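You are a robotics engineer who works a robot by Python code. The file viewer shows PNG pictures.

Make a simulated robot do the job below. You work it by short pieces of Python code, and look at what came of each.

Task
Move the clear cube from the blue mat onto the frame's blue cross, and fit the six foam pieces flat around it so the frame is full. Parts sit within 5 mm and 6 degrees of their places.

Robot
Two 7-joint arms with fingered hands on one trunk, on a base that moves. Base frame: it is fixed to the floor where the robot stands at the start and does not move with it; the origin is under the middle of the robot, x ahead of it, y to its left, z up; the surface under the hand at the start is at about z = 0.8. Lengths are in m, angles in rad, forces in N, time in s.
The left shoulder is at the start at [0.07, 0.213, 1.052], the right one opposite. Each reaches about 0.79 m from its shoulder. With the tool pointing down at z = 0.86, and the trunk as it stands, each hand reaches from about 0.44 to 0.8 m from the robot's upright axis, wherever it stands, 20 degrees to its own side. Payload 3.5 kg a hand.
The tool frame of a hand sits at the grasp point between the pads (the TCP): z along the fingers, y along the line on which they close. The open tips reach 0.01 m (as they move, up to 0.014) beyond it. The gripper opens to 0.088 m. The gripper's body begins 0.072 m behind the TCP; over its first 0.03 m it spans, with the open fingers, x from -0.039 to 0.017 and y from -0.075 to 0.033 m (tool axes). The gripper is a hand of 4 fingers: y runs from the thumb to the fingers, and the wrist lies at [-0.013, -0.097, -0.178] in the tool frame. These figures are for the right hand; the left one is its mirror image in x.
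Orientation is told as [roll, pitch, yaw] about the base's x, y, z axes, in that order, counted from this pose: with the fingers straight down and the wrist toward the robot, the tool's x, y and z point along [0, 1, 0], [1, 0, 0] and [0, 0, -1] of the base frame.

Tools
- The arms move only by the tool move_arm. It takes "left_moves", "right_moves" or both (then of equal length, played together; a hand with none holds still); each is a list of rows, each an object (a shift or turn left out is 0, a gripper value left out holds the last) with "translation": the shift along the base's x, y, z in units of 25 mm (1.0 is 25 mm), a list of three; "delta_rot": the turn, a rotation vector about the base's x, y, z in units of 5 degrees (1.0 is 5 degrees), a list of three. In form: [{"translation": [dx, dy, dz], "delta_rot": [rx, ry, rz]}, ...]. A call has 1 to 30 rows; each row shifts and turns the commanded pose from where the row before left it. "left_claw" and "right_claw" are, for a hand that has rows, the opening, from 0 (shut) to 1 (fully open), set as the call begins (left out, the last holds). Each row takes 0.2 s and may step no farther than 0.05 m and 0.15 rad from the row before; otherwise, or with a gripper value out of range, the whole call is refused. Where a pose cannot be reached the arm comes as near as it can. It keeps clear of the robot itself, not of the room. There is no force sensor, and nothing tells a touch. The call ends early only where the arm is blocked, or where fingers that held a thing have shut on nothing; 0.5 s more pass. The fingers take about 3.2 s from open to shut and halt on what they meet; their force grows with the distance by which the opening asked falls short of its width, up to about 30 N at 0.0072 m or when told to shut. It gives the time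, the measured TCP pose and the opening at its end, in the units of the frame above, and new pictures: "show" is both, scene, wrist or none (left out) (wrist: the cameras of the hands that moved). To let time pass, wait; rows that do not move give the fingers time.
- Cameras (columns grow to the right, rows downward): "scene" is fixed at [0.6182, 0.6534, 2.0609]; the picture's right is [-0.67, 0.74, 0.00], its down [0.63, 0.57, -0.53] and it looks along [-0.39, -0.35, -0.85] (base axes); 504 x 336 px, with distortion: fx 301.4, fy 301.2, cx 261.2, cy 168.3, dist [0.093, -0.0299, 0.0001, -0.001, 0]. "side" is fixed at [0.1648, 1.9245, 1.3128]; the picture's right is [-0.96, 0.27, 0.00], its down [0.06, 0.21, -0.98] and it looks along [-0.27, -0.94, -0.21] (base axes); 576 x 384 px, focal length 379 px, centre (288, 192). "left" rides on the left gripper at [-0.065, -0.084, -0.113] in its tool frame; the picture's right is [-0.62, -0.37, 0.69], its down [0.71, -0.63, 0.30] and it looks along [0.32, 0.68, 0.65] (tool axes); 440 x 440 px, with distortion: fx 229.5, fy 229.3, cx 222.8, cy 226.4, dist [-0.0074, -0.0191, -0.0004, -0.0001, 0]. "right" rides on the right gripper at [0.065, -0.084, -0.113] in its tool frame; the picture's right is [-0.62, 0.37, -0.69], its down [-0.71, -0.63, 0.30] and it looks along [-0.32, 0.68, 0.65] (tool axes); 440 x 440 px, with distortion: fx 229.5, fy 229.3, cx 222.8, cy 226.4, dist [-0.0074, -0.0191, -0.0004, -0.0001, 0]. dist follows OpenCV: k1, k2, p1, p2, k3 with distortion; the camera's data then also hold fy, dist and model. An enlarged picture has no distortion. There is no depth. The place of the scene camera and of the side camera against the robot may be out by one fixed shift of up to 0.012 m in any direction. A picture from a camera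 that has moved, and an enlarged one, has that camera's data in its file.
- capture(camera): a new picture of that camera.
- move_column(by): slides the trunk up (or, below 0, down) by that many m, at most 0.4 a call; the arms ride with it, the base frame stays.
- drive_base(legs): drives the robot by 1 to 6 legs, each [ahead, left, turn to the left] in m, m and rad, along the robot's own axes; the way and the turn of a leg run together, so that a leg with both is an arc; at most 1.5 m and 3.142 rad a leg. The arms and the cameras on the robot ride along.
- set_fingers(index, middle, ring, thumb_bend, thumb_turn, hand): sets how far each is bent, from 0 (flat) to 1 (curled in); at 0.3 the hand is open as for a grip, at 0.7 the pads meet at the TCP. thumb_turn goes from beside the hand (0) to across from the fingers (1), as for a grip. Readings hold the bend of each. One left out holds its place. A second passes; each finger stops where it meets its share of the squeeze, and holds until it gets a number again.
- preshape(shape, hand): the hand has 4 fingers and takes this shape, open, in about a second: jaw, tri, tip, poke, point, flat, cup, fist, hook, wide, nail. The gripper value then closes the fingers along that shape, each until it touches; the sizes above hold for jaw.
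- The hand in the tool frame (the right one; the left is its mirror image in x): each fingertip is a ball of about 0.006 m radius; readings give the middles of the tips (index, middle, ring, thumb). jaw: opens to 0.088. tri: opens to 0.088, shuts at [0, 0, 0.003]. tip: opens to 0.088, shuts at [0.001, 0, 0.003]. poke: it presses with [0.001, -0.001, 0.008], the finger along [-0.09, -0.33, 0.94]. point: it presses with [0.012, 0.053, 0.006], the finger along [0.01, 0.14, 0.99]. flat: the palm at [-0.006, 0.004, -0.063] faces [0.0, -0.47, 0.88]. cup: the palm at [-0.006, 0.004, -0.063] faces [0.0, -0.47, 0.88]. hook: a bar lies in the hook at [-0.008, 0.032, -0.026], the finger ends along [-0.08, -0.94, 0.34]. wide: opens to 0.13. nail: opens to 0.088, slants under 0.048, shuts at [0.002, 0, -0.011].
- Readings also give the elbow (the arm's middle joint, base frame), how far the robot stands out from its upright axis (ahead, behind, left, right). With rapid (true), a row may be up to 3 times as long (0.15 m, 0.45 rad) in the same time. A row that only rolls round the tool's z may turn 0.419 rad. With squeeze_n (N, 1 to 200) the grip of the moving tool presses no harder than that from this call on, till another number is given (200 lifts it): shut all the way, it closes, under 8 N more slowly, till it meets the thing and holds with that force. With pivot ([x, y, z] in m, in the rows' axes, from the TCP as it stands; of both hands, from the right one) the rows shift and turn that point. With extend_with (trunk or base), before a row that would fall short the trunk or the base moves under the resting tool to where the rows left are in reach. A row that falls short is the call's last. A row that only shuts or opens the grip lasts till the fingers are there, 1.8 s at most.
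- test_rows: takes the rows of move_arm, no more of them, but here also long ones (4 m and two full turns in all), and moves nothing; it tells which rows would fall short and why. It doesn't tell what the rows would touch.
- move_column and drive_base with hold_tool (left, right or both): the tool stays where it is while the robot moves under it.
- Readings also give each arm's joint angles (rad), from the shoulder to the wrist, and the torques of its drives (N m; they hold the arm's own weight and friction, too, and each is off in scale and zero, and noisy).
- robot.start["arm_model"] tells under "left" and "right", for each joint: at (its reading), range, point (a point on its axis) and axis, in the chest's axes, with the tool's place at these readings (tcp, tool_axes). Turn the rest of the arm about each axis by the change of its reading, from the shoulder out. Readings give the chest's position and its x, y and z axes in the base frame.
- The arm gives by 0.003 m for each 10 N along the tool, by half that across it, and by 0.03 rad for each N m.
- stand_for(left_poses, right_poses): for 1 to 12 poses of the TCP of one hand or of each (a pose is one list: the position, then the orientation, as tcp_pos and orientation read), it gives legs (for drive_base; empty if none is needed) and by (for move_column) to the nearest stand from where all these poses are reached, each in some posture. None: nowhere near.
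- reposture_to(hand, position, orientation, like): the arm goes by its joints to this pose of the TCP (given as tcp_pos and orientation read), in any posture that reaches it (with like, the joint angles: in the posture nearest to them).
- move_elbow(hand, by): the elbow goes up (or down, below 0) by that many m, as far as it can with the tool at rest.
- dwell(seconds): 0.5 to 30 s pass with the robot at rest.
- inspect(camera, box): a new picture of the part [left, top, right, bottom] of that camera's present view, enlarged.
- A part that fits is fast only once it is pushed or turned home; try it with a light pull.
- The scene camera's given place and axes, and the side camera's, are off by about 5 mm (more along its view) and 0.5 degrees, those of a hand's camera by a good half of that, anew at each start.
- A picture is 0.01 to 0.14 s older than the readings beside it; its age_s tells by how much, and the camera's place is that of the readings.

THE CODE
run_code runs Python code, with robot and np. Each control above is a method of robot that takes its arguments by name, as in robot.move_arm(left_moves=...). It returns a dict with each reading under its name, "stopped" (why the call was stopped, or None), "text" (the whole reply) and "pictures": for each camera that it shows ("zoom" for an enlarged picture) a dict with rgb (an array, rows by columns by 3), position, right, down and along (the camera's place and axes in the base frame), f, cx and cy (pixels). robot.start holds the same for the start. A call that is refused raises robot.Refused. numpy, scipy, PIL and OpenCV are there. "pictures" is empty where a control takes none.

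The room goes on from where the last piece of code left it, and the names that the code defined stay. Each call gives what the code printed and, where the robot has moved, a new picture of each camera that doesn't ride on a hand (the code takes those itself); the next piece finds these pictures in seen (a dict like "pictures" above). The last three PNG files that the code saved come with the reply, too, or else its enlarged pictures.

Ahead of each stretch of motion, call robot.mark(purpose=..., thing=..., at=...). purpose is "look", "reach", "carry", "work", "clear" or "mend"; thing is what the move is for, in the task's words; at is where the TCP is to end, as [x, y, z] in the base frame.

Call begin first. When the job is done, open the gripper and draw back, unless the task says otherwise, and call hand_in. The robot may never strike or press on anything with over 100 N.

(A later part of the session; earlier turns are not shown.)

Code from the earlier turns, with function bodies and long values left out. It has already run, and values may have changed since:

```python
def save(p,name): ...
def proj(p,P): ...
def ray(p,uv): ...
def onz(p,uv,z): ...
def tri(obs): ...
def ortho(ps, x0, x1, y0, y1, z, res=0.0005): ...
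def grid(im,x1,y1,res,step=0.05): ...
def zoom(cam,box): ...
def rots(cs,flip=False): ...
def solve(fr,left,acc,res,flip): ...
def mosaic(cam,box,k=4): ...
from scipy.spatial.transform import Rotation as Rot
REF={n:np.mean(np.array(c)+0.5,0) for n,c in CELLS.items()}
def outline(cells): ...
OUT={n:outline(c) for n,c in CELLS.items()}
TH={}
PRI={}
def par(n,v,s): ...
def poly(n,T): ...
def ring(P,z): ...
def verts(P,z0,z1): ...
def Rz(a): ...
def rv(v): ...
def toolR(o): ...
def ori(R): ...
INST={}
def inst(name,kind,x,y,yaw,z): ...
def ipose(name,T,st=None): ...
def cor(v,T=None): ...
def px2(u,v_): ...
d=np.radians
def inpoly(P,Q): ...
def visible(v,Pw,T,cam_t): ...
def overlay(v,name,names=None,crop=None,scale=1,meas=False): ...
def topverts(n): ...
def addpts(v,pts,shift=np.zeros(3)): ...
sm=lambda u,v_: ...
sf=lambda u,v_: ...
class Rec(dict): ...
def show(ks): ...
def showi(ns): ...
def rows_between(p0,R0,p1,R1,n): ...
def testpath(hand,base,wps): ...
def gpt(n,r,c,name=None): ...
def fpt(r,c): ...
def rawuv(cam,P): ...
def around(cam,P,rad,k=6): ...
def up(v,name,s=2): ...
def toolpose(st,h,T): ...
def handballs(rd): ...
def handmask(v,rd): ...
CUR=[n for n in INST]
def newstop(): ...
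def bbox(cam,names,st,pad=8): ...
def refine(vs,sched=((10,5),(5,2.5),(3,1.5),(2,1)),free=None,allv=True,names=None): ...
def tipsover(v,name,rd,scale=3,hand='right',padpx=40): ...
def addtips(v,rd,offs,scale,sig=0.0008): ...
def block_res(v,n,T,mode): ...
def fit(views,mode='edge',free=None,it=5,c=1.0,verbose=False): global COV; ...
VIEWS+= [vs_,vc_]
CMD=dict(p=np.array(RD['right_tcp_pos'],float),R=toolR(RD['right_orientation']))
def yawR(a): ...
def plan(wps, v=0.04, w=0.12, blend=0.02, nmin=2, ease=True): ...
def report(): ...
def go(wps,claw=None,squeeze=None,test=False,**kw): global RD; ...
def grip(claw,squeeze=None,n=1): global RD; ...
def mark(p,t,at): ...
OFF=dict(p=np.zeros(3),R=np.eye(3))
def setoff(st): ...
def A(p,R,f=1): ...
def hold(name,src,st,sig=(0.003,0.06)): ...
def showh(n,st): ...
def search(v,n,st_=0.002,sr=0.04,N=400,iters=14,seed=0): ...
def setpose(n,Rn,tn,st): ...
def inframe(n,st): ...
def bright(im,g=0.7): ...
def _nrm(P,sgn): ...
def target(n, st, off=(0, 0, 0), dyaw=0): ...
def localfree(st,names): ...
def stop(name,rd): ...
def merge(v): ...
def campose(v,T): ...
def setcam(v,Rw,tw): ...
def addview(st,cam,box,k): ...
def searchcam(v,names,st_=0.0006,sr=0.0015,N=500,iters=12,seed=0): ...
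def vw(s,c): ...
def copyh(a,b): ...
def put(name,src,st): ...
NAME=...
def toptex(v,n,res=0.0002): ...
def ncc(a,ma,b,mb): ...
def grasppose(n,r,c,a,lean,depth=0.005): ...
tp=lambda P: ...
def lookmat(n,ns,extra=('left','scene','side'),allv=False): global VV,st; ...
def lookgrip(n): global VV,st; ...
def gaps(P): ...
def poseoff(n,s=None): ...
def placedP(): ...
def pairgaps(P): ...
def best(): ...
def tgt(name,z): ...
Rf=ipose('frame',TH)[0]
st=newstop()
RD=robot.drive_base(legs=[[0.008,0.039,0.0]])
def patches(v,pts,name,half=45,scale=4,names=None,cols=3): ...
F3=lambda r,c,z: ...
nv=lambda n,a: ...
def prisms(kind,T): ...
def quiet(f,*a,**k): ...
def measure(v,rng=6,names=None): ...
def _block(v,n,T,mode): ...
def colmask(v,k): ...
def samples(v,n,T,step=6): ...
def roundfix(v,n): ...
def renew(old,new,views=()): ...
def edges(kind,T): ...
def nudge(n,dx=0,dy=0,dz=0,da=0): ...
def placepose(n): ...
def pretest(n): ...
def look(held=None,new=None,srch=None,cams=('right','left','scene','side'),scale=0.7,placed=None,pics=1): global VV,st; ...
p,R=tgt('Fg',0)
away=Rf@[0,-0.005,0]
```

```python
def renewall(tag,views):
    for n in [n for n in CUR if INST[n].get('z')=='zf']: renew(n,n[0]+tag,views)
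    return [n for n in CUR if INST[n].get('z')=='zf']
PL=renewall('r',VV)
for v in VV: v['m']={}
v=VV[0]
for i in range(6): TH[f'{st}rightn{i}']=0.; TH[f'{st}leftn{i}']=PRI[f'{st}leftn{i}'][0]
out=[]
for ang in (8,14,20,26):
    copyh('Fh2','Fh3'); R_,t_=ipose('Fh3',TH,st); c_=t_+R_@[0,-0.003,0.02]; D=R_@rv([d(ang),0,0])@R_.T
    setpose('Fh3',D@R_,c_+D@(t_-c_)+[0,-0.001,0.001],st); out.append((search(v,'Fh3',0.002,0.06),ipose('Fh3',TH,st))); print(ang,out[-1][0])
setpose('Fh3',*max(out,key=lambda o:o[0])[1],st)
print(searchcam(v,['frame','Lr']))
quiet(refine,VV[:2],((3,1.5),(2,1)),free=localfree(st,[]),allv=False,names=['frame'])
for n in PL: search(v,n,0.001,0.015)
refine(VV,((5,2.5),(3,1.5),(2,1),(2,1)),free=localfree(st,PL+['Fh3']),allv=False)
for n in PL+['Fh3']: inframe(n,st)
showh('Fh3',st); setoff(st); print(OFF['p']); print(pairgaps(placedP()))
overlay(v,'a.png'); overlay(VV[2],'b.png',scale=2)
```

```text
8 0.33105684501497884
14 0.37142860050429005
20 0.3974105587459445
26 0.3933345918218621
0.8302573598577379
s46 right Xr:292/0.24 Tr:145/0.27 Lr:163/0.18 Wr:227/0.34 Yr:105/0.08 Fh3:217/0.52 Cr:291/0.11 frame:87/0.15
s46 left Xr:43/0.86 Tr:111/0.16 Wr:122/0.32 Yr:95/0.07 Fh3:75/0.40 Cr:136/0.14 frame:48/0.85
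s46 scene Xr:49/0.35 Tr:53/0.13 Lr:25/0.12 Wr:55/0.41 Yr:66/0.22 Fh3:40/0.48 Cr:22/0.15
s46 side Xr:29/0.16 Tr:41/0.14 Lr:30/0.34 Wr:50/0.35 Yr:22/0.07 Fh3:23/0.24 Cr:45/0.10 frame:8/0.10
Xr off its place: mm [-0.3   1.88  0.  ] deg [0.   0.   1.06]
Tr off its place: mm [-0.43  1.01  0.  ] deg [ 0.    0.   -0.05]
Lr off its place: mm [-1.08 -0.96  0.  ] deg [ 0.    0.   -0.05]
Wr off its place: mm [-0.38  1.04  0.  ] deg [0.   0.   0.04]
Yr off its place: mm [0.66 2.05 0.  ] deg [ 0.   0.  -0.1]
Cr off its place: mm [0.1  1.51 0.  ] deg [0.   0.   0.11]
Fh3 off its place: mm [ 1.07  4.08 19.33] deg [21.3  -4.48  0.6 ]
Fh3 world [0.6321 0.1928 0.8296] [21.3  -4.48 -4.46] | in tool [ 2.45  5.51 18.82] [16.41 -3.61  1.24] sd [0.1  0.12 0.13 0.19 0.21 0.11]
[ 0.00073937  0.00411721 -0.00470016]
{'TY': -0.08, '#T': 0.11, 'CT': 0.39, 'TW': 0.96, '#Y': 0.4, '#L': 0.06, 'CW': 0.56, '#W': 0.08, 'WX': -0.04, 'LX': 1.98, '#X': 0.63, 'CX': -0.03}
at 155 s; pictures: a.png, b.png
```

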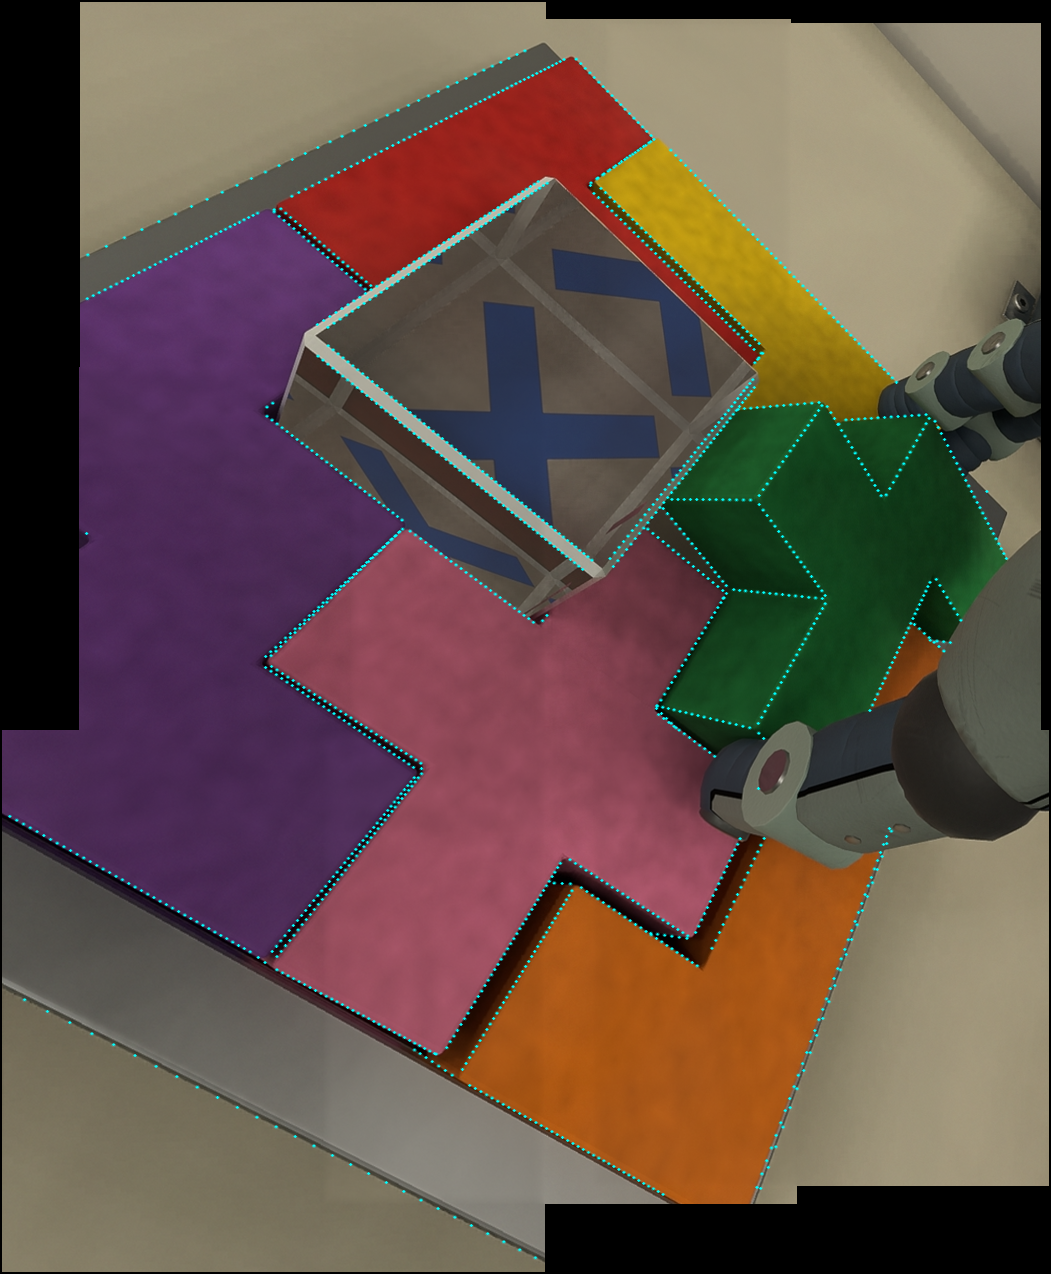

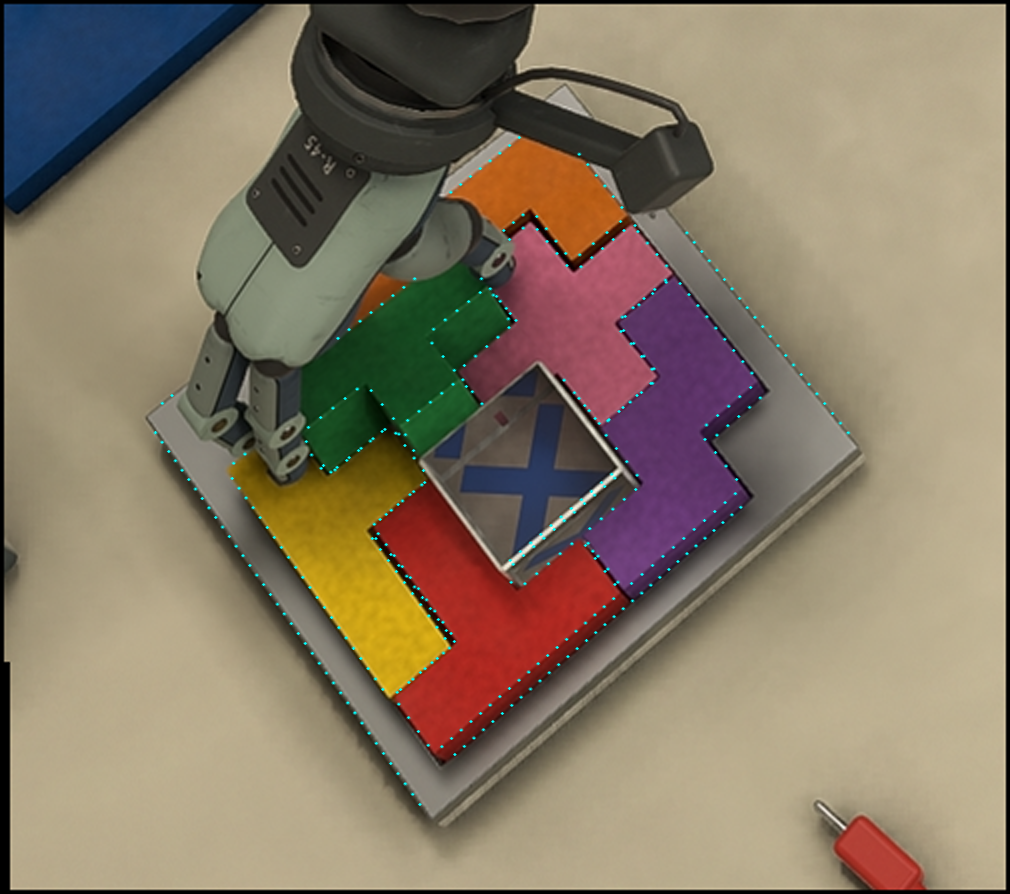

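```python
def tipsin(n):
    Rt,tt=toolpose(st,'right',TH); Ro,to=ipose(n,TH,st); Rf,tf=ipose('frame',TH)
    for j in (0,1,3):
        w=Rt@RD['right_fingertips'][j]+tt; print(j,'in piece',np.round(Ro.T@(w-to)*1000,1),'in frame',np.round((Rf.T@(w-tf)-[0,0,TH['zf']])*1000,1))
def corners(n):
    Ro,to=ipose(n,TH,st); Rf,tf=ipose('frame',TH); k=INST[n]['kind']
    for g,q in zip(OUT[k][0],poly(k,TH)):
        nom=q-(REF[k]-3)*TH['p']; print(g,*[np.round((Rf.T@(Ro@np.r_[q,z]+to-tf)-np.r_[nom,TH['zf']])*1000,1) for z in (0,TH['h'])])
tipsin('Fh3'); corners('Fh3')
```

```text
0 in piece [39.4  6.8 11.1] in frame [ 56.2 -29.2  35.2]
1 in piece [35.1 -7.4 16.1] in frame [ 52.  -44.3  34.3]
3 in piece [-44.6   1.8  20. ] in frame [-28. -38.  35.]
[1. 4.] [ 0.5  3.6 25.9] [-1.1 -5.  47.9]
[1. 6.] [2.3 6.8 8.9] [ 0.7 -1.8 30.9]
[2. 6.] [2.4 6.6 7.1] [ 0.8 -2.  29.1]
[2. 5.] [ 1.5  4.9 15.8] [-0.2 -3.7 37.8]
[4. 5.] [ 1.6  4.4 12. ] [-0.  -4.2 34. ]
[4. 4.] [ 0.8  2.9 20.3] [-0.9 -5.7 42.3]
[3. 4.] [ 0.7  3.1 22.2] [-0.9 -5.5 44.2]
[3. 3.] [-0.2  1.5 30.9] [-1.9 -7.1 52.9]
[2. 3.] [-0.3  1.7 32.7] [-1.9 -6.9 54.7]
[2. 4.] [ 0.6  3.4 24. ] [-1.  -5.3 46. ]
at 155 s; pictures: none, as the robot has not moved
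```

```python
mark('mend',NAME['F'],CMD['p']+[0,-0.003,-0.003])
go([(CMD['p']+[0,0,0.003],CMD['R'],0.08),(CMD['p']+Rf@[0,-0.0013,0.0046],CMD['R'],0.06)],ease=False,blend=0.001)
look('Fh3','Fh4',srch=(0.001,0.03))
PL=renewall('s',VV); refine(VV,((3,1.5),(2,1)),free=localfree(st,PL+['Fh4']),allv=False); setoff(st)
for n in PL+['Fh4']: inframe(n,st)
tipsin('Fh4'); corners('Fh4'); overlay(VV[0],'a.png')
```

```text
t 156.1 stopped None tcp [0.6261, 0.1905, 0.851] [ 4.98 -0.74 -5.39] err mm [-0.5 -1.6  3.1] deg [ 0.16  0.13 -0.24] w 0.0697
  tips [[0.0067, 0.044, 0.0038], [-0.0071, 0.0409, 0.0029], [-0.0206, -0.0041, -0.0519], [0.0009, -0.0397, 0.0019]] q [2.187, -0.003, 0.361, 1.765, 0.489, 0.213, 0.391] tq [17.54, 0.51, 2.4, -2.7, 0.1, 0.49, 0.07] chest z 1.1212
score 0.45
mono Fh4 off its place: mm [ 1.07  3.61 20.08] deg [16.91 -3.79  0.19]
s47 right Xr:289/0.49 Tr:143/0.18 Lr:168/0.25 Wr:227/0.77 Yr:105/0.20 Fh4:206/0.34 Cr:284/0.18 frame:89/0.17
s47 left Xr:39/1.10 Tr:110/0.14 Wr:120/0.38 Yr:97/0.11 Fh4:81/0.31 Cr:134/0.09 frame:54/0.69
s47 scene Xr:49/0.36 Tr:53/0.12 Lr:26/0.10 Wr:55/0.44 Yr:68/0.24 Fh4:44/0.58 Cr:22/0.14
s47 side Xr:29/0.60 Tr:41/0.16 Lr:31/0.34 Wr:50/0.35 Yr:22/0.08 Fh4:23/0.25 Cr:46/0.10 frame:9/0.11
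Fh4 world [0.632  0.1924 0.8304] [17.07 -3.73 -4.84] | in tool [ 1.83  5.86 20.23] [12.11 -3.01  0.73] sd [0.09 0.11 0.13 0.2  0.19 0.1 ]
Fh4 off its place: mm [ 1.    3.65 20.16] deg [17.07 -3.73  0.22]
{'TY': -0.08, '#T': 0.11, 'CT': 0.39, 'TW': 0.96, '#Y': 0.4, 'FY': -0.7, '#F': 0.02, 'FL': 3.12, 'FX': -0.39, '#L': 0.06, 'CW': 0.56, '#W': 0.08, 'WX': -0.04, 'LX': 1.98, '#X': 0.63, 'CF': -1.12, 'CX': -0.03}
OFF [ 1.02  2.74 -2.39] [-0.14 -0.21  0.17]
s47 right Xs:290/0.49 Ts:143/0.29 Ls:168/0.21 Ws:227/0.32 Ys:105/0.15 Fh4:202/0.36 Cs:284/0.08 frame:89/0.40
s47 left Xs:42/0.90 Ts:110/0.16 Ws:122/0.46 Ys:96/0.08 Fh4:82/0.30 Cs:134/0.10 frame:54/0.90
s47 scene Xs:43/0.29 Ts:53/0.15 Ls:26/0.13 Ws:55/0.34 Ys:68/0.27 Fh4:44/0.53 Cs:23/0.15
s47 side Xs:29/0.55 Ts:41/0.18 Ls:31/0.35 Ws:50/0.37 Ys:22/0.06 Fh4:23/0.24 Cs:46/0.13 frame:9/0.11
Xs off its place: mm [-0.27  1.83  0.  ] deg [0.   0.   0.96]
Ts off its place: mm [-0.38  0.94  0.  ] deg [ 0.    0.   -0.04]
Ls off its place: mm [-1.08 -0.95  0.  ] deg [ 0.    0.   -0.08]
Ws off its place: mm [-0.28  1.05  0.  ] deg [0.   0.   0.05]
Ys off its place: mm [0.73 1.98 0.  ] deg [ 0.    0.   -0.12]
Cs off its place: mm [0.09 1.47 0.  ] deg [0.  0.  0.1]
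Fh4 off its place: mm [ 1.02  3.61 20.17] deg [17.08 -3.75  0.2 ]
0 in piece [39.   7.3 13.2] in frame [ 55.8 -29.1  37.4]
1 in piece [35.8 -5.9 17.1] in frame [ 52.6 -42.9  37.1]
3 in piece [-44.6   4.   20.3] in frame [-28.  -34.7  37.8]
[1. 4.] [ 0.7  3.2 25.5] [-0.8 -3.8 48.1]
[1. 6.] [ 1.8  5.3 11.8] [ 0.3 -1.7 34.4]
[2. 6.] [ 1.8  5.2 10.3] [ 0.3 -1.8 32.9]
[2. 5.] [ 1.3  4.1 17.3] [-0.2 -2.8 39.9]
[4. 5.] [ 1.4  4.  14.2] [-0.1 -3.  36.8]
[4. 4.] [ 0.8  3.  20.9] [-0.6 -4.  43.5]
[3. 4.] [ 0.8  3.  22.5] [-0.7 -3.9 45. ]
[3. 3.] [ 0.3  2.  29.5] [-1.2 -5.  52.1]
[2. 3.] [ 0.2  2.1 31. ] [-1.2 -4.9 53.6]
[2. 4.] [ 0.7  3.1 24. ] [-0.7 -3.8 46.5]
at 156 s; pictures: scene, side, a.png
```

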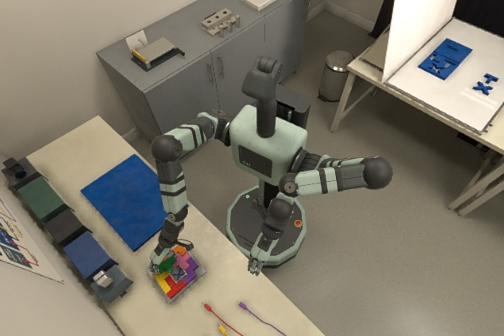

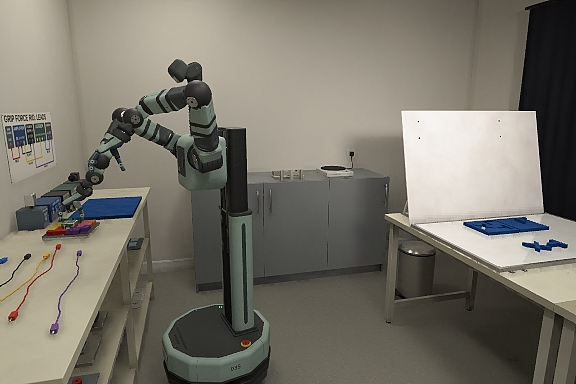

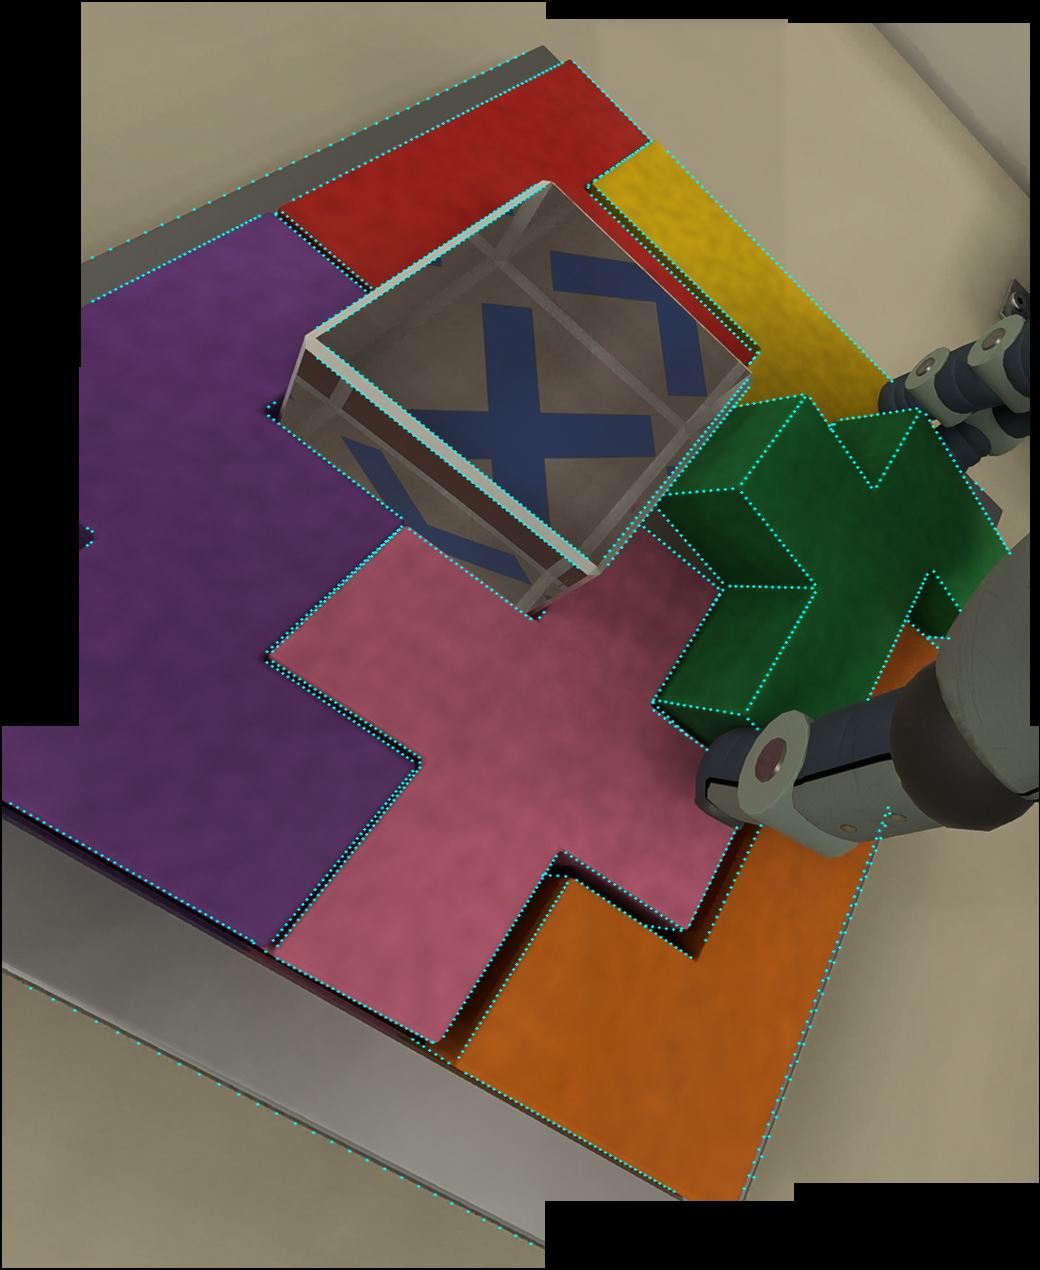

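```python
go([(CMD['p']+Rf@[0,-0.0025,0.001],CMD['R'],0.04)],ease=False)
look('Fh4','Fh5',srch=(0.0015,0.05))
tipsin('Fh5'); corners('Fh5')
```

```text
t 156.8 stopped None tcp [0.6259, 0.1872, 0.8522] [ 4.93 -0.8  -5.39] err mm [-0.5 -2.4  3.3] deg [ 0.1   0.08 -0.24] w 0.0698
  tips [[0.0067, 0.044, 0.0038], [-0.0071, 0.0409, 0.0029], [-0.0206, -0.0041, -0.0519], [-0.0002, -0.0395, 0.0023]] q [2.19, 0.002, 0.358, 1.772, 0.485, 0.216, 0.389] tq [17.79, 0.54, 1.8, -2.69, 0.15, 0.58, 0.02] chest z 1.1212
score 0.47
mono Fh5 off its place: mm [ 1.57  1.87 20.61] deg [18.02 -3.7  -1.02]
s48 right Xs:183/0.28 Ts:144/0.37 Ls:173/0.27 Ws:217/0.24 Ys:107/0.38 Fh5:251/0.35 Cs:288/0.16 frame:88/0.33
s48 left Xs:39/1.03 Ts:110/0.16 Ws:124/0.45 Ys:97/0.21 Fh5:80/0.35 Cs:134/0.12 frame:51/0.88
s48 scene Xs:43/0.53 Ts:53/0.17 Ls:27/0.14 Ws:55/0.31 Ys:66/0.29 Fh5:50/0.40 Cs:22/0.13
s48 side Xs:29/0.17 Ts:40/0.17 Ls:32/0.39 Ws:50/0.34 Ys:22/0.09 Fh5:26/0.29 Cs:46/0.12 frame:9/0.10
Fh5 world [0.6323 0.1906 0.831 ] [18.26 -3.72 -6.06] | in tool [ 2.71  6.13 20.34] [13.28 -3.06 -0.36] sd [0.08 0.1  0.13 0.21 0.18 0.1 ]
Fh5 off its place: mm [ 1.48  1.92 20.72] deg [18.26 -3.72 -1.  ]
{'TY': -0.09, '#T': 0.19, 'CT': 0.44, 'TW': 0.91, '#Y': 0.31, 'FY': -0.36, '#F': -0.11, 'FL': 2.96, 'FX': 0.42, '#L': 0.05, 'CW': 0.62, '#W': 0.06, 'WX': 0.05, 'LX': 1.98, '#X': 0.69, 'CF': 0.26, 'CX': 0.04}
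OFF [ 0.84  2.86 -1.98] [-0.15 -0.18  0.3 ]
0 in piece [38.7  7.4 13.1] in frame [ 55.9 -31.8  38. ]
1 in piece [35.7 -5.8 17.3] in frame [ 52.8 -45.6  37.7]
3 in piece [-44.6   1.6  20.6] in frame [-27.6 -38.2  37.9]
[1. 4.] [ 1.4  0.8 26.3] [-0.2 -6.6 48.7]
[1. 6.] [ 1.5  3.2 11.6] [-0.  -4.2 34.1]
[2. 6.] [ 1.6  3.6 10.1] [ 0.  -3.8 32.6]
[2. 5.] [ 1.5  2.4 17.6] [-0.1 -5.  40.1]
[4. 5.] [ 1.6  3.2 14.5] [ 0.  -4.2 37. ]
[4. 4.] [ 1.5  2.  21.7] [-0.1 -5.3 44.1]
[3. 4.] [ 1.5  1.6 23.3] [-0.1 -5.8 45.7]
[3. 3.] [ 1.4  0.4 30.8] [-0.2 -7.  53.2]
[2. 3.] [ 1.3  0.  32.2] [-0.3 -7.4 54.7]
[2. 4.] [ 1.4  1.2 24.7] [-0.2 -6.2 47.2]
at 157 s; pictures: scene, side, a.png
```

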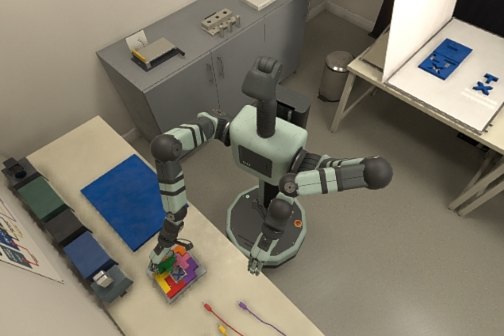

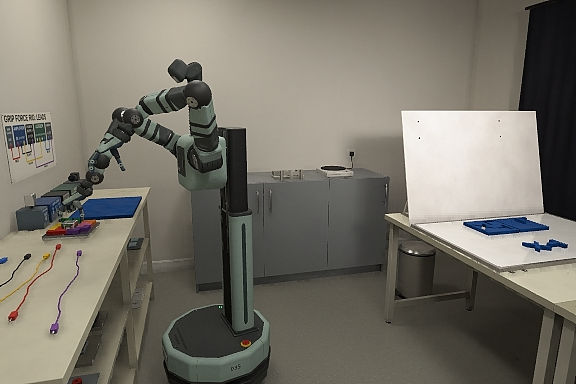

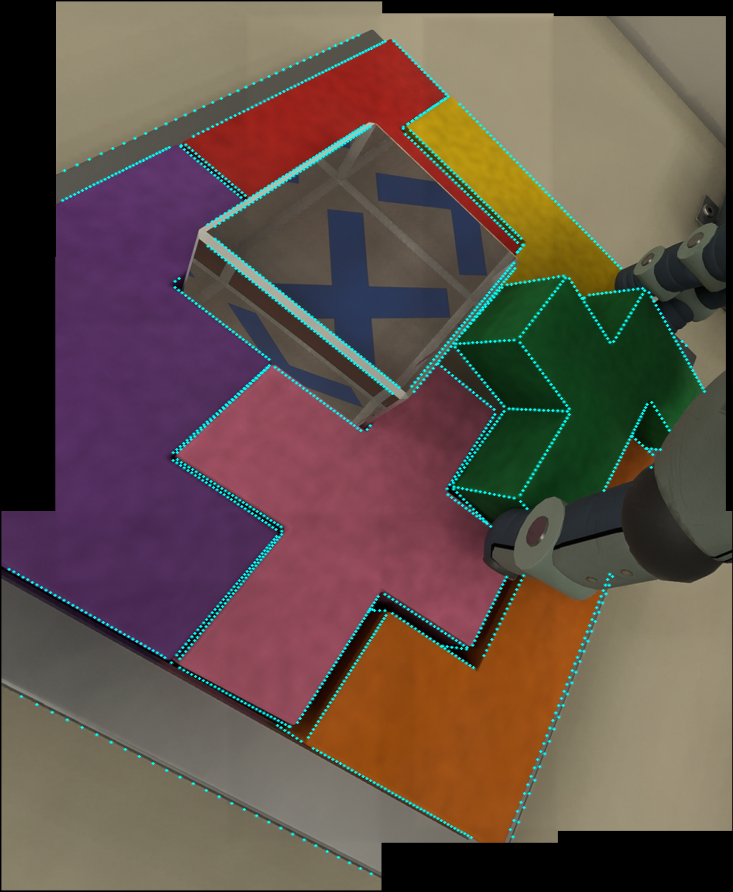

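```python
def sd2(P,Q):
    A_=P[None];B=np.roll(P,-1,0)[None]; q=Q[:,None,:2]; t=np.clip(((q-A_)*(B-A_)).sum(-1)/((B-A_)**2).sum(-1),0,1)
    return np.linalg.norm(q-A_-t[...,None]*(B-A_),axis=-1).min(1)*np.where(inpoly(P,Q),-1,1)
def sdp(a,Q,z0,z1):
    b=np.maximum(z0-Q[:,2],Q[:,2]-z1); return np.hypot(np.maximum(a,0),np.maximum(b,0))+np.minimum(np.maximum(a,b),0)
def epts(P,h):
    E=np.concatenate([ring(P,h),ring(P,0),verts(P,0,h)]); s=np.linspace(0,1,60)[None,:,None]; return (E[:,:1]*(1-s)+E[:,1:]*s).reshape(-1,3)
PF=poly('F',TH); EF=epts(PF,0.0236)
def clear(R,t):
    o={}; W=EF@R.T+t
    for n in [n for n in CUR if INST[n].get('z')=='zf' and n[0] in 'XYLC']:
        Ro,to=ipose(n,TH); k=n[0]; h=0.047 if k=='C' else 0.0237; P=poly(k,TH); Q=(W-to)@Ro; Q2=(epts(P,h)@Ro.T+to-t)@R
        o[k]=min(sdp(sd2(P,Q),Q,0,h).min(),sdp(sd2(PF,Q2),Q2,0,0.0236).min())
    Ro,to=ipose('frame',TH); Q=(W-to)@Ro; o['#']=sdp(-sd2(poly('in',TH),Q),Q,TH['zf']-1,TH['zw']).min()
    return {k:round(float(x)*1000,1) for k,x in o.items()}
def fpose(e,a):
    Rf,tf=ipose('frame',TH); return Rf@Rot.from_euler('xyz',a,degrees=True).as_matrix(),tf+Rf@(np.r_[-(REF['F']-3)*TH['p'],TH['zf']]+np.array(e)/1000)
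def toolfor(n,e,a):
    R,t=ipose(n,TH,st); Rt,tt=toolpose(st,'right',TH); R2,t2=fpose(e,a); D=R2@R.T; return t2+D@(tt-t),D@Rt
def tipz(p,R): return [round(float((R@RD['right_fingertips'][j]+p)[2]-TH['zf'])*1000-6,1) for j in (0,1,3)]
e0,a0=inframe('Fh5',st); e0=e0*1000; e1=np.array([0.7,0.9,18.0]); a1=np.array([4,-2.5,0.0]); wp=[]; mn=9
for s in np.linspace(0,1,6):
    e,a=e0+(e1-e0)*s,a0+(a1-a0)*s; c=clear(*fpose(e,a)); print(np.round(e,1),np.round(a,1),c,tipz(*toolfor('Fh5',e,a)))
    if s>0: wp.append(A(*toolfor('Fh5',e,a),0.06)); mn=min(mn,min(c.values()))
assert mn>0.4
go(wp,blend=0.0002,w=0.05)
look('Fh5','Fh6',srch=(0.0007,0.02)); print(clear(*ipose('Fh6',TH,st))); tipsin('Fh6'); corners('Fh6')
```

```text
Fh5 off its place: mm [ 1.48  1.92 20.72] deg [18.26 -3.72 -1.  ]
[ 1.5  1.9 20.7] [18.3 -3.7 -1. ] {'X': 1.1, 'L': 2.1, 'Y': 0.2, 'C': 2.0, '#': 2.8} [32.0, 31.7, 31.9]
[ 1.3  1.7 20.2] [15.4 -3.5 -0.8] {'X': 1.3, 'L': 2.1, 'Y': 0.4, 'C': 1.8, '#': 3.8} [31.1, 31.5, 31.8]
[ 1.2  1.5 19.6] [12.6 -3.2 -0.6] {'X': 1.5, 'L': 2.2, 'Y': 0.6, 'C': 1.6, '#': 4.9} [30.2, 31.3, 31.6]
[ 1.   1.3 19.1] [ 9.7 -3.  -0.4] {'X': 1.4, 'L': 2.3, 'Y': 0.7, 'C': 1.5, '#': 5.5} [29.3, 31.0, 31.3]
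[ 0.9  1.1 18.5] [ 6.9 -2.7 -0.2] {'X': 1.2, 'L': 2.3, 'Y': 0.9, 'C': 1.5, '#': 6.4} [28.3, 30.8, 31.1]
[ 0.7  0.9 18. ] [ 4.  -2.5  0. ] {'X': 1.1, 'L': 2.4, 'Y': 1.0, 'C': 1.6, '#': 7.4} [27.3, 30.4, 30.7]
Traceback (most recent call last):
  File "code82", line 26, in <module>
    assert mn>0.4
           ^^^^^^
AssertionError
at 157 s; pictures: none, as the robot has not moved
```

```python
wp=[]
for s in np.linspace(0,1,6)[1:]:
    e,a=e0+(e1-e0)*s,a0+(a1-a0)*s; e[0]=min(e[0],1.0); wp.append(A(*toolfor('Fh5',e,a),0.06))
go(wp,blend=0.0002,w=0.05)
look('Fh5','Fh6',srch=(0.0007,0.02)); print(clear(*ipose('Fh6',TH,st))); tipsin('Fh6'); corners('Fh6')
```

```text
t 158.5 stopped None tcp [0.6253, 0.1914, 0.8487] [-9.28  0.34 -5.33] err mm [-1.2 -2.2  1.9] deg [ 0.11 -0.06 -0.42] w 0.0698
  tips [[0.0067, 0.044, 0.0038], [-0.0071, 0.0409, 0.0029], [-0.0206, -0.0041, -0.0519], [0.0012, -0.0388, 0.0034]] q [2.154, -0.187, 0.358, 1.623, 0.66, -0.003, 0.368] tq [17.3, 1.1, 0.57, -3.25, 0.6, 0.41, 0.08] chest z 1.1212
score 0.4
mono Fh6 off its place: mm [ 0.02  1.18 17.96] deg [ 3.47 -2.54 -0.43]
s49 right Xs:202/0.28 Ts:174/0.58 Ls:170/0.26 Ws:270/0.25 Ys:111/0.39 Fh6:193/0.30 Cs:370/0.17 frame:68/0.72
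s49 left Xs:41/1.02 Ts:110/0.19 Ws:121/0.42 Ys:99/0.20 Fh6:33/0.26 Cs:79/0.09 frame:46/0.80
s49 scene Xs:39/0.54 Ts:53/0.17 Ls:9/0.27 Ws:55/0.40 Ys:66/0.35 Fh6:31/0.22 Cs:22/0.14
s49 side Xs:29/0.18 Ts:40/0.16 Ls:30/0.35 Ws:49/0.32 Ys:22/0.11 Fh6:33/0.28 Cs:44/0.11 frame:9/0.10
Fh6 world [0.6309 0.1899 0.8281] [ 3.37 -2.49 -5.45] | in tool [ 2.69  6.06 20.29] [12.65 -2.71 -0.59] sd [0.13 0.15 0.16 0.21 0.21 0.14]
Fh6 off its place: mm [ 0.13  1.09 17.91] deg [ 3.37 -2.49 -0.39]
{'TY': -0.09, '#T': 0.19, 'CT': 0.44, 'TW': 0.91, '#Y': 0.31, 'FY': 1.37, '#F': 1.11, 'FL': 1.99, 'FX': 0.72, '#L': 0.05, 'CW': 0.62, '#W': 0.06, 'WX': 0.05, 'LX': 1.98, '#X': 0.69, 'CF': 1.26, 'CX': 0.04}
OFF [ 1.42  2.6  -1.81] [-0.12  0.12  0.4 ]
{'X': 0.5, 'L': 1.8, 'Y': 1.5, 'C': 1.3, '#': 7.7}
0 in piece [38.6  7.5 13.4] in frame [ 55.  -28.4  33.4]
1 in piece [35.7 -5.8 17.4] in frame [ 51.8 -41.9  36.5]
3 in piece [-44.    2.3  19. ] in frame [-27.8 -33.5  35. ]
[1. 4.] [ 0.1  0.9 19.9] [-0.9 -0.5 43.5]
[1. 6.] [-0.1  0.9 17.2] [-1.1 -0.4 40.8]
[2. 6.] [-0.   1.1 16.2] [-1.1 -0.3 39.8]
[2. 5.] [ 0.1  1.1 17.6] [-1.  -0.3 41.2]
[4. 5.] [ 0.1  1.4 15.5] [-0.9  0.  39.1]
[4. 4.] [ 0.2  1.3 16.8] [-0.8 -0.  40.4]
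[3. 4.] [ 0.2  1.2 17.9] [-0.8 -0.2 41.5]
[3. 3.] [ 0.3  1.1 19.3] [-0.7 -0.2 42.9]
[2. 3.] [ 0.3  1.  20.3] [-0.8 -0.4 43.9]
[2. 4.] [ 0.2  1.  18.9] [-0.9 -0.4 42.5]
at 159 s; pictures: scene, side, a.png
```

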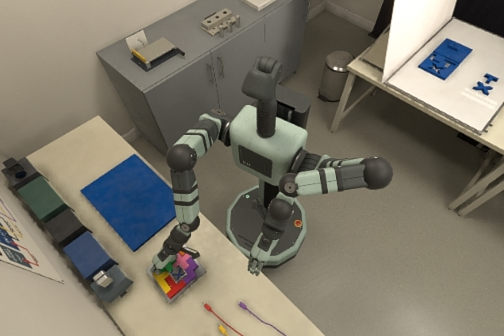

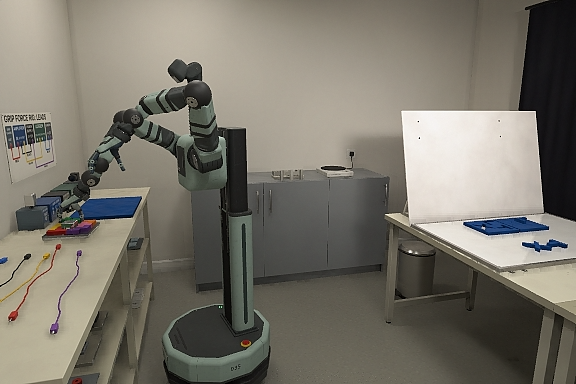

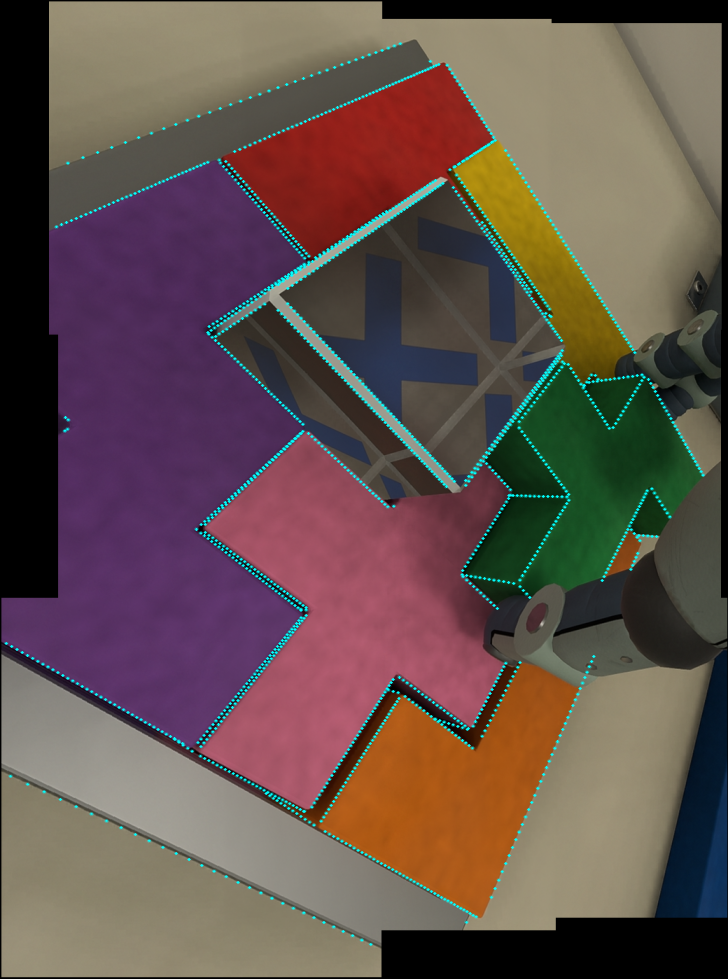

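```python
p,R=toolfor('Fh6',[0.6,0.85,15.2],[2.5,-2.0,-0.1]); print(tipz(p,R)); mark('carry',NAME['F'],p)
go([A(p,R,0.06)],ease=False)
mark('clear',NAME['F'],CMD['p']+[0,-0.03,0.06]); grip(0.95)
st=newstop(); v=addview(st,'right',[0,60,350,440],2.5); VIEWS.pop(); save(v,'a.png'); up(around('side',np.array(RD['right_tcp_pos']),20),'b.png',2)
```

```text
[24.2, 27.6, 26.7]
t 159.4 stopped None tcp [0.6255, 0.1925, 0.8463] [-9.68  0.57 -5.27] err mm [-1.6 -1.1  2.2] deg [ 0.56 -0.36 -0.62] w 0.0686
  tips [[0.0067, 0.044, 0.0038], [-0.0071, 0.0409, 0.0029], [-0.0206, -0.0041, -0.0519], [-0.0003, -0.0394, 0.0017]] q [2.145, -0.192, 0.354, 1.606, 0.661, -0.017, 0.36] tq [17.1, 0.86, 0.81, -3.4, 0.57, 0.33, 0.03] chest z 1.1212
t 160.9 stopped None tcp [0.6253, 0.1926, 0.8462] [-9.74  0.52 -5.27] err mm [-1.8 -1.   2.1] deg [ 0.49 -0.41 -0.62] w 0.0839
  tips [[0.0062, 0.0475, 0.0029], [-0.0073, 0.0484, 0.0027], [-0.0207, -0.0059, -0.0472], [-0.0001, -0.0487, 0.0022]] q [2.143, -0.192, 0.354, 1.606, 0.661, -0.017, 0.36] tq [17.58, 1.28, 0.76, -3.1, 0.51, 0.41, 0.04] chest z 1.1212
at 161 s; pictures: scene, side, a.png, b.png
```

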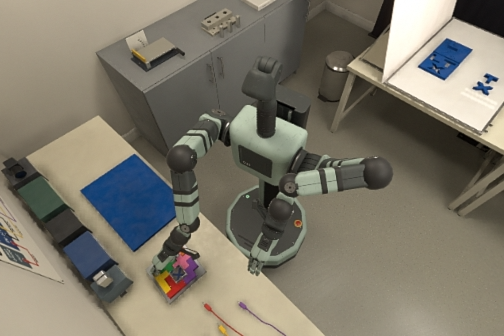

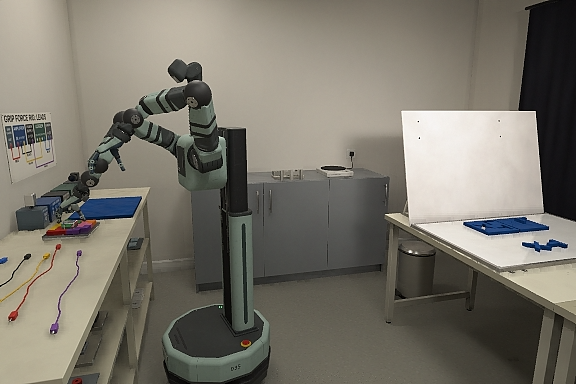

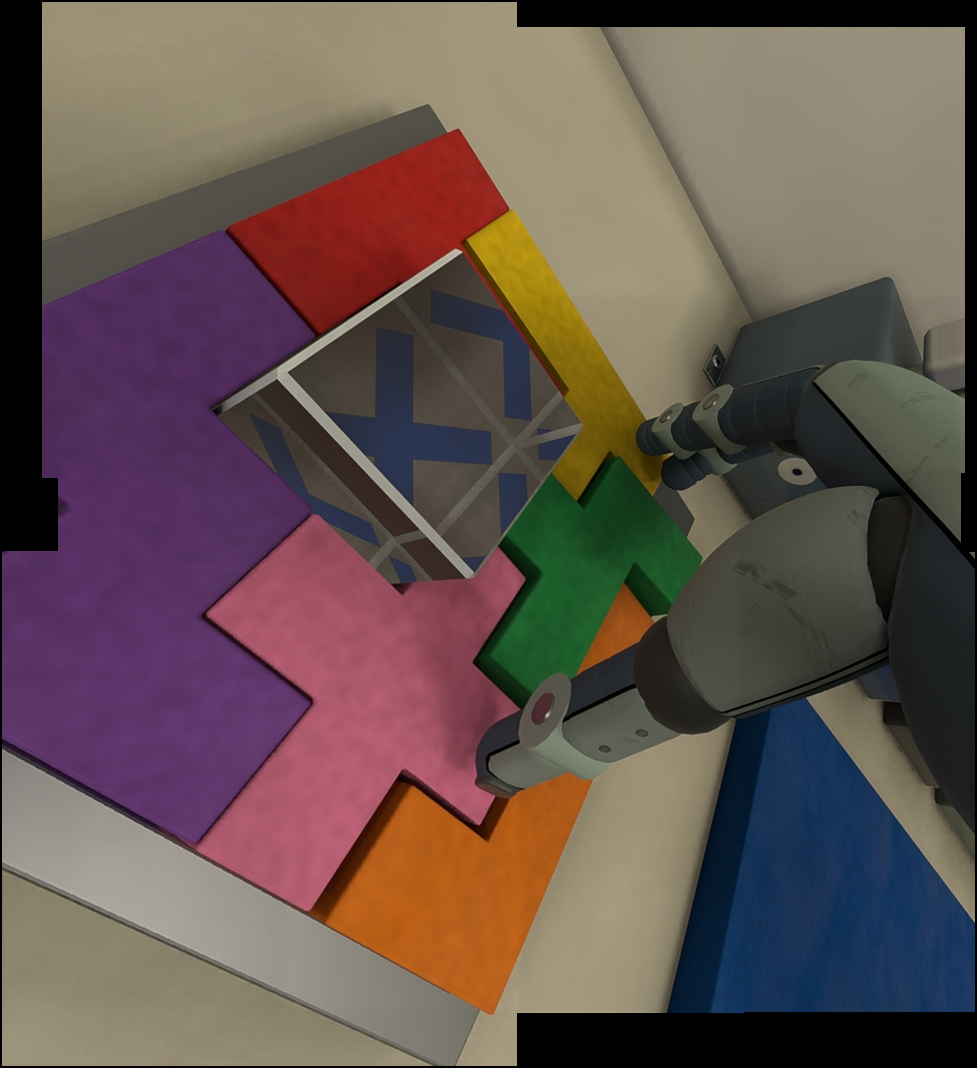

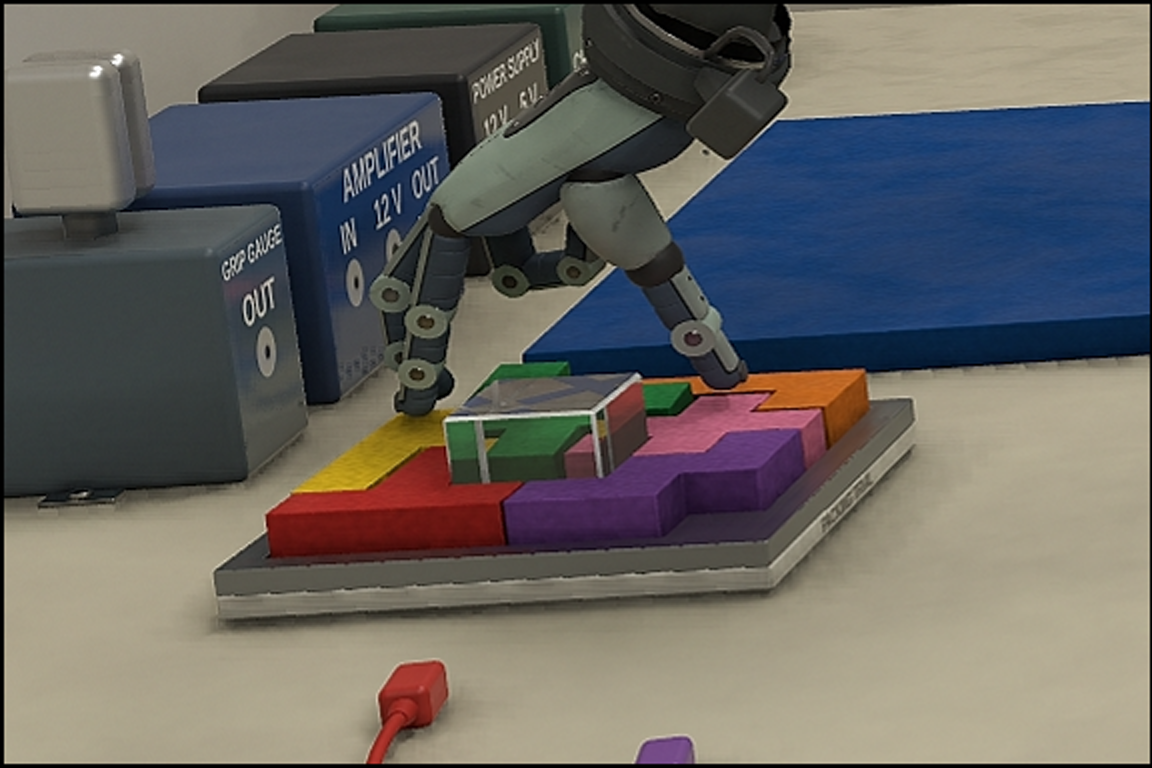

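```python
def lookfree(old,new,e,a):
    global VV
    hold(new,old,st); setpose(new,*fpose(e,a),st); ns=[n for n in CUR if n=='frame' or INST[n].get('z')=='zf' or n==new]; fixed=[n for n in ns if n!=new]; VV=[]
    for cam in ('right','scene','side'):
        b=bbox(cam,ns,st,4)
        if cam=='right': b=[max(b[0],0),max(b[1],60),min(b[2],350),min(b[3],440)]
        v=addview(st,cam,b,3.5 if cam=='right' else 6); v['inst']=list(ns); VV.append(v)
    v=VV[0]; p0=campose(v,TH); out=[]
    for seed in range(3): setcam(v,*p0); out.append((searchcam(v,fixed,seed=seed),campose(v,TH)))
    setcam(v,*max(out,key=lambda o:o[0])[1]); quiet(refine,VV,((3,1.5),(2,1)),free=localfree(st,[]),allv=False,names=fixed); out=[]
    for seed in range(3): setpose(new,*fpose(e,a),st); out.append((search(v,new,0.001,0.025,seed=seed),ipose(new,TH,st)))
    print([round(o[0],2) for o in out]); setpose(new,*max(out,key=lambda o:o[0])[1],st)
    PL=renewall('_'+st,VV); refine(VV,((4,2),(3,1.5),(2,1)),free=localfree(st,PL+[new]),allv=False); setoff(st)
    for n in PL+[new]: inframe(n,st)
    print(clear(*ipose(new,TH,st))); corners(new); overlay(v,'a.png',scale=0.8); overlay(VV[1],'b.png',scale=2); overlay(VV[2],'c.png',scale=2)
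lookfree('Fh6','Ff1',[0.6,-0.5,4.5],[-7,0,0])
```

```text
[np.float64(0.7), np.float64(0.7), np.float64(0.7)]
s50 right X_s50:284/0.30 T_s50:168/0.49 L_s50:158/0.20 W_s50:273/0.17 Y_s50:137/0.08 Ff1:149/0.23 C_s50:391/0.11 frame:71/0.21
s50 scene X_s50:37/0.28 T_s50:53/0.17 L_s50:10/0.12 W_s50:54/0.45 Y_s50:63/0.20 Ff1:20/0.07 C_s50:22/0.17
s50 side X_s50:29/0.17 T_s50:41/0.14 L_s50:33/0.35 W_s50:50/0.30 Y_s50:22/0.08 Ff1:14/0.19 C_s50:46/0.15 frame:8/0.10
X_s50 off its place: mm [-0.69  1.83  0.  ] deg [ 0.    0.   -0.05]
T_s50 off its place: mm [-0.39  0.99  0.  ] deg [ 0.    0.   -0.07]
L_s50 off its place: mm [-1.12 -0.85  0.  ] deg [ 0.    0.   -0.03]
W_s50 off its place: mm [-0.44  1.08  0.  ] deg [ 0.    0.   -0.04]
Y_s50 off its place: mm [0.92 1.96 0.  ] deg [0.   0.   0.14]
C_s50 off its place: mm [-0.04  1.54  0.  ] deg [0.  0.  0.1]
Ff1 off its place: mm [ 1.11 -1.54  4.45] deg [-7.24 -0.28 -0.32]
{'X': 1.6, 'L': 0.5, 'Y': 0.6, 'C': 1.3, '#': 0.1}
[1. 4.] [ 1.2 -1.8  3.2] [ 1.1  1.2 26.6]
[1. 6.] [ 0.9 -1.4  9.1] [ 0.8  1.6 32.6]
[2. 6.] [ 0.9 -1.3  9. ] [ 0.8  1.7 32.4]
[2. 5.] [ 1.  -1.5  5.9] [ 0.9  1.5 29.4]
[4. 5.] [ 1.  -1.2  5.7] [ 0.9  1.8 29.2]
[4. 4.] [ 1.2 -1.4  2.8] [ 1.1  1.6 26.3]
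[3. 4.] [ 1.2 -1.5  2.9] [ 1.1  1.4 26.4]
[3. 3.] [ 1.3 -1.7 -0.1] [ 1.2  1.2 23.4]
[2. 3.] [ 1.3 -1.9  0. ] [ 1.2  1.1 23.5]
[2. 4.] [ 1.2 -1.7  3. ] [ 1.1  1.3 26.5]
at 161 s; pictures: a.png, b.png, c.png
```

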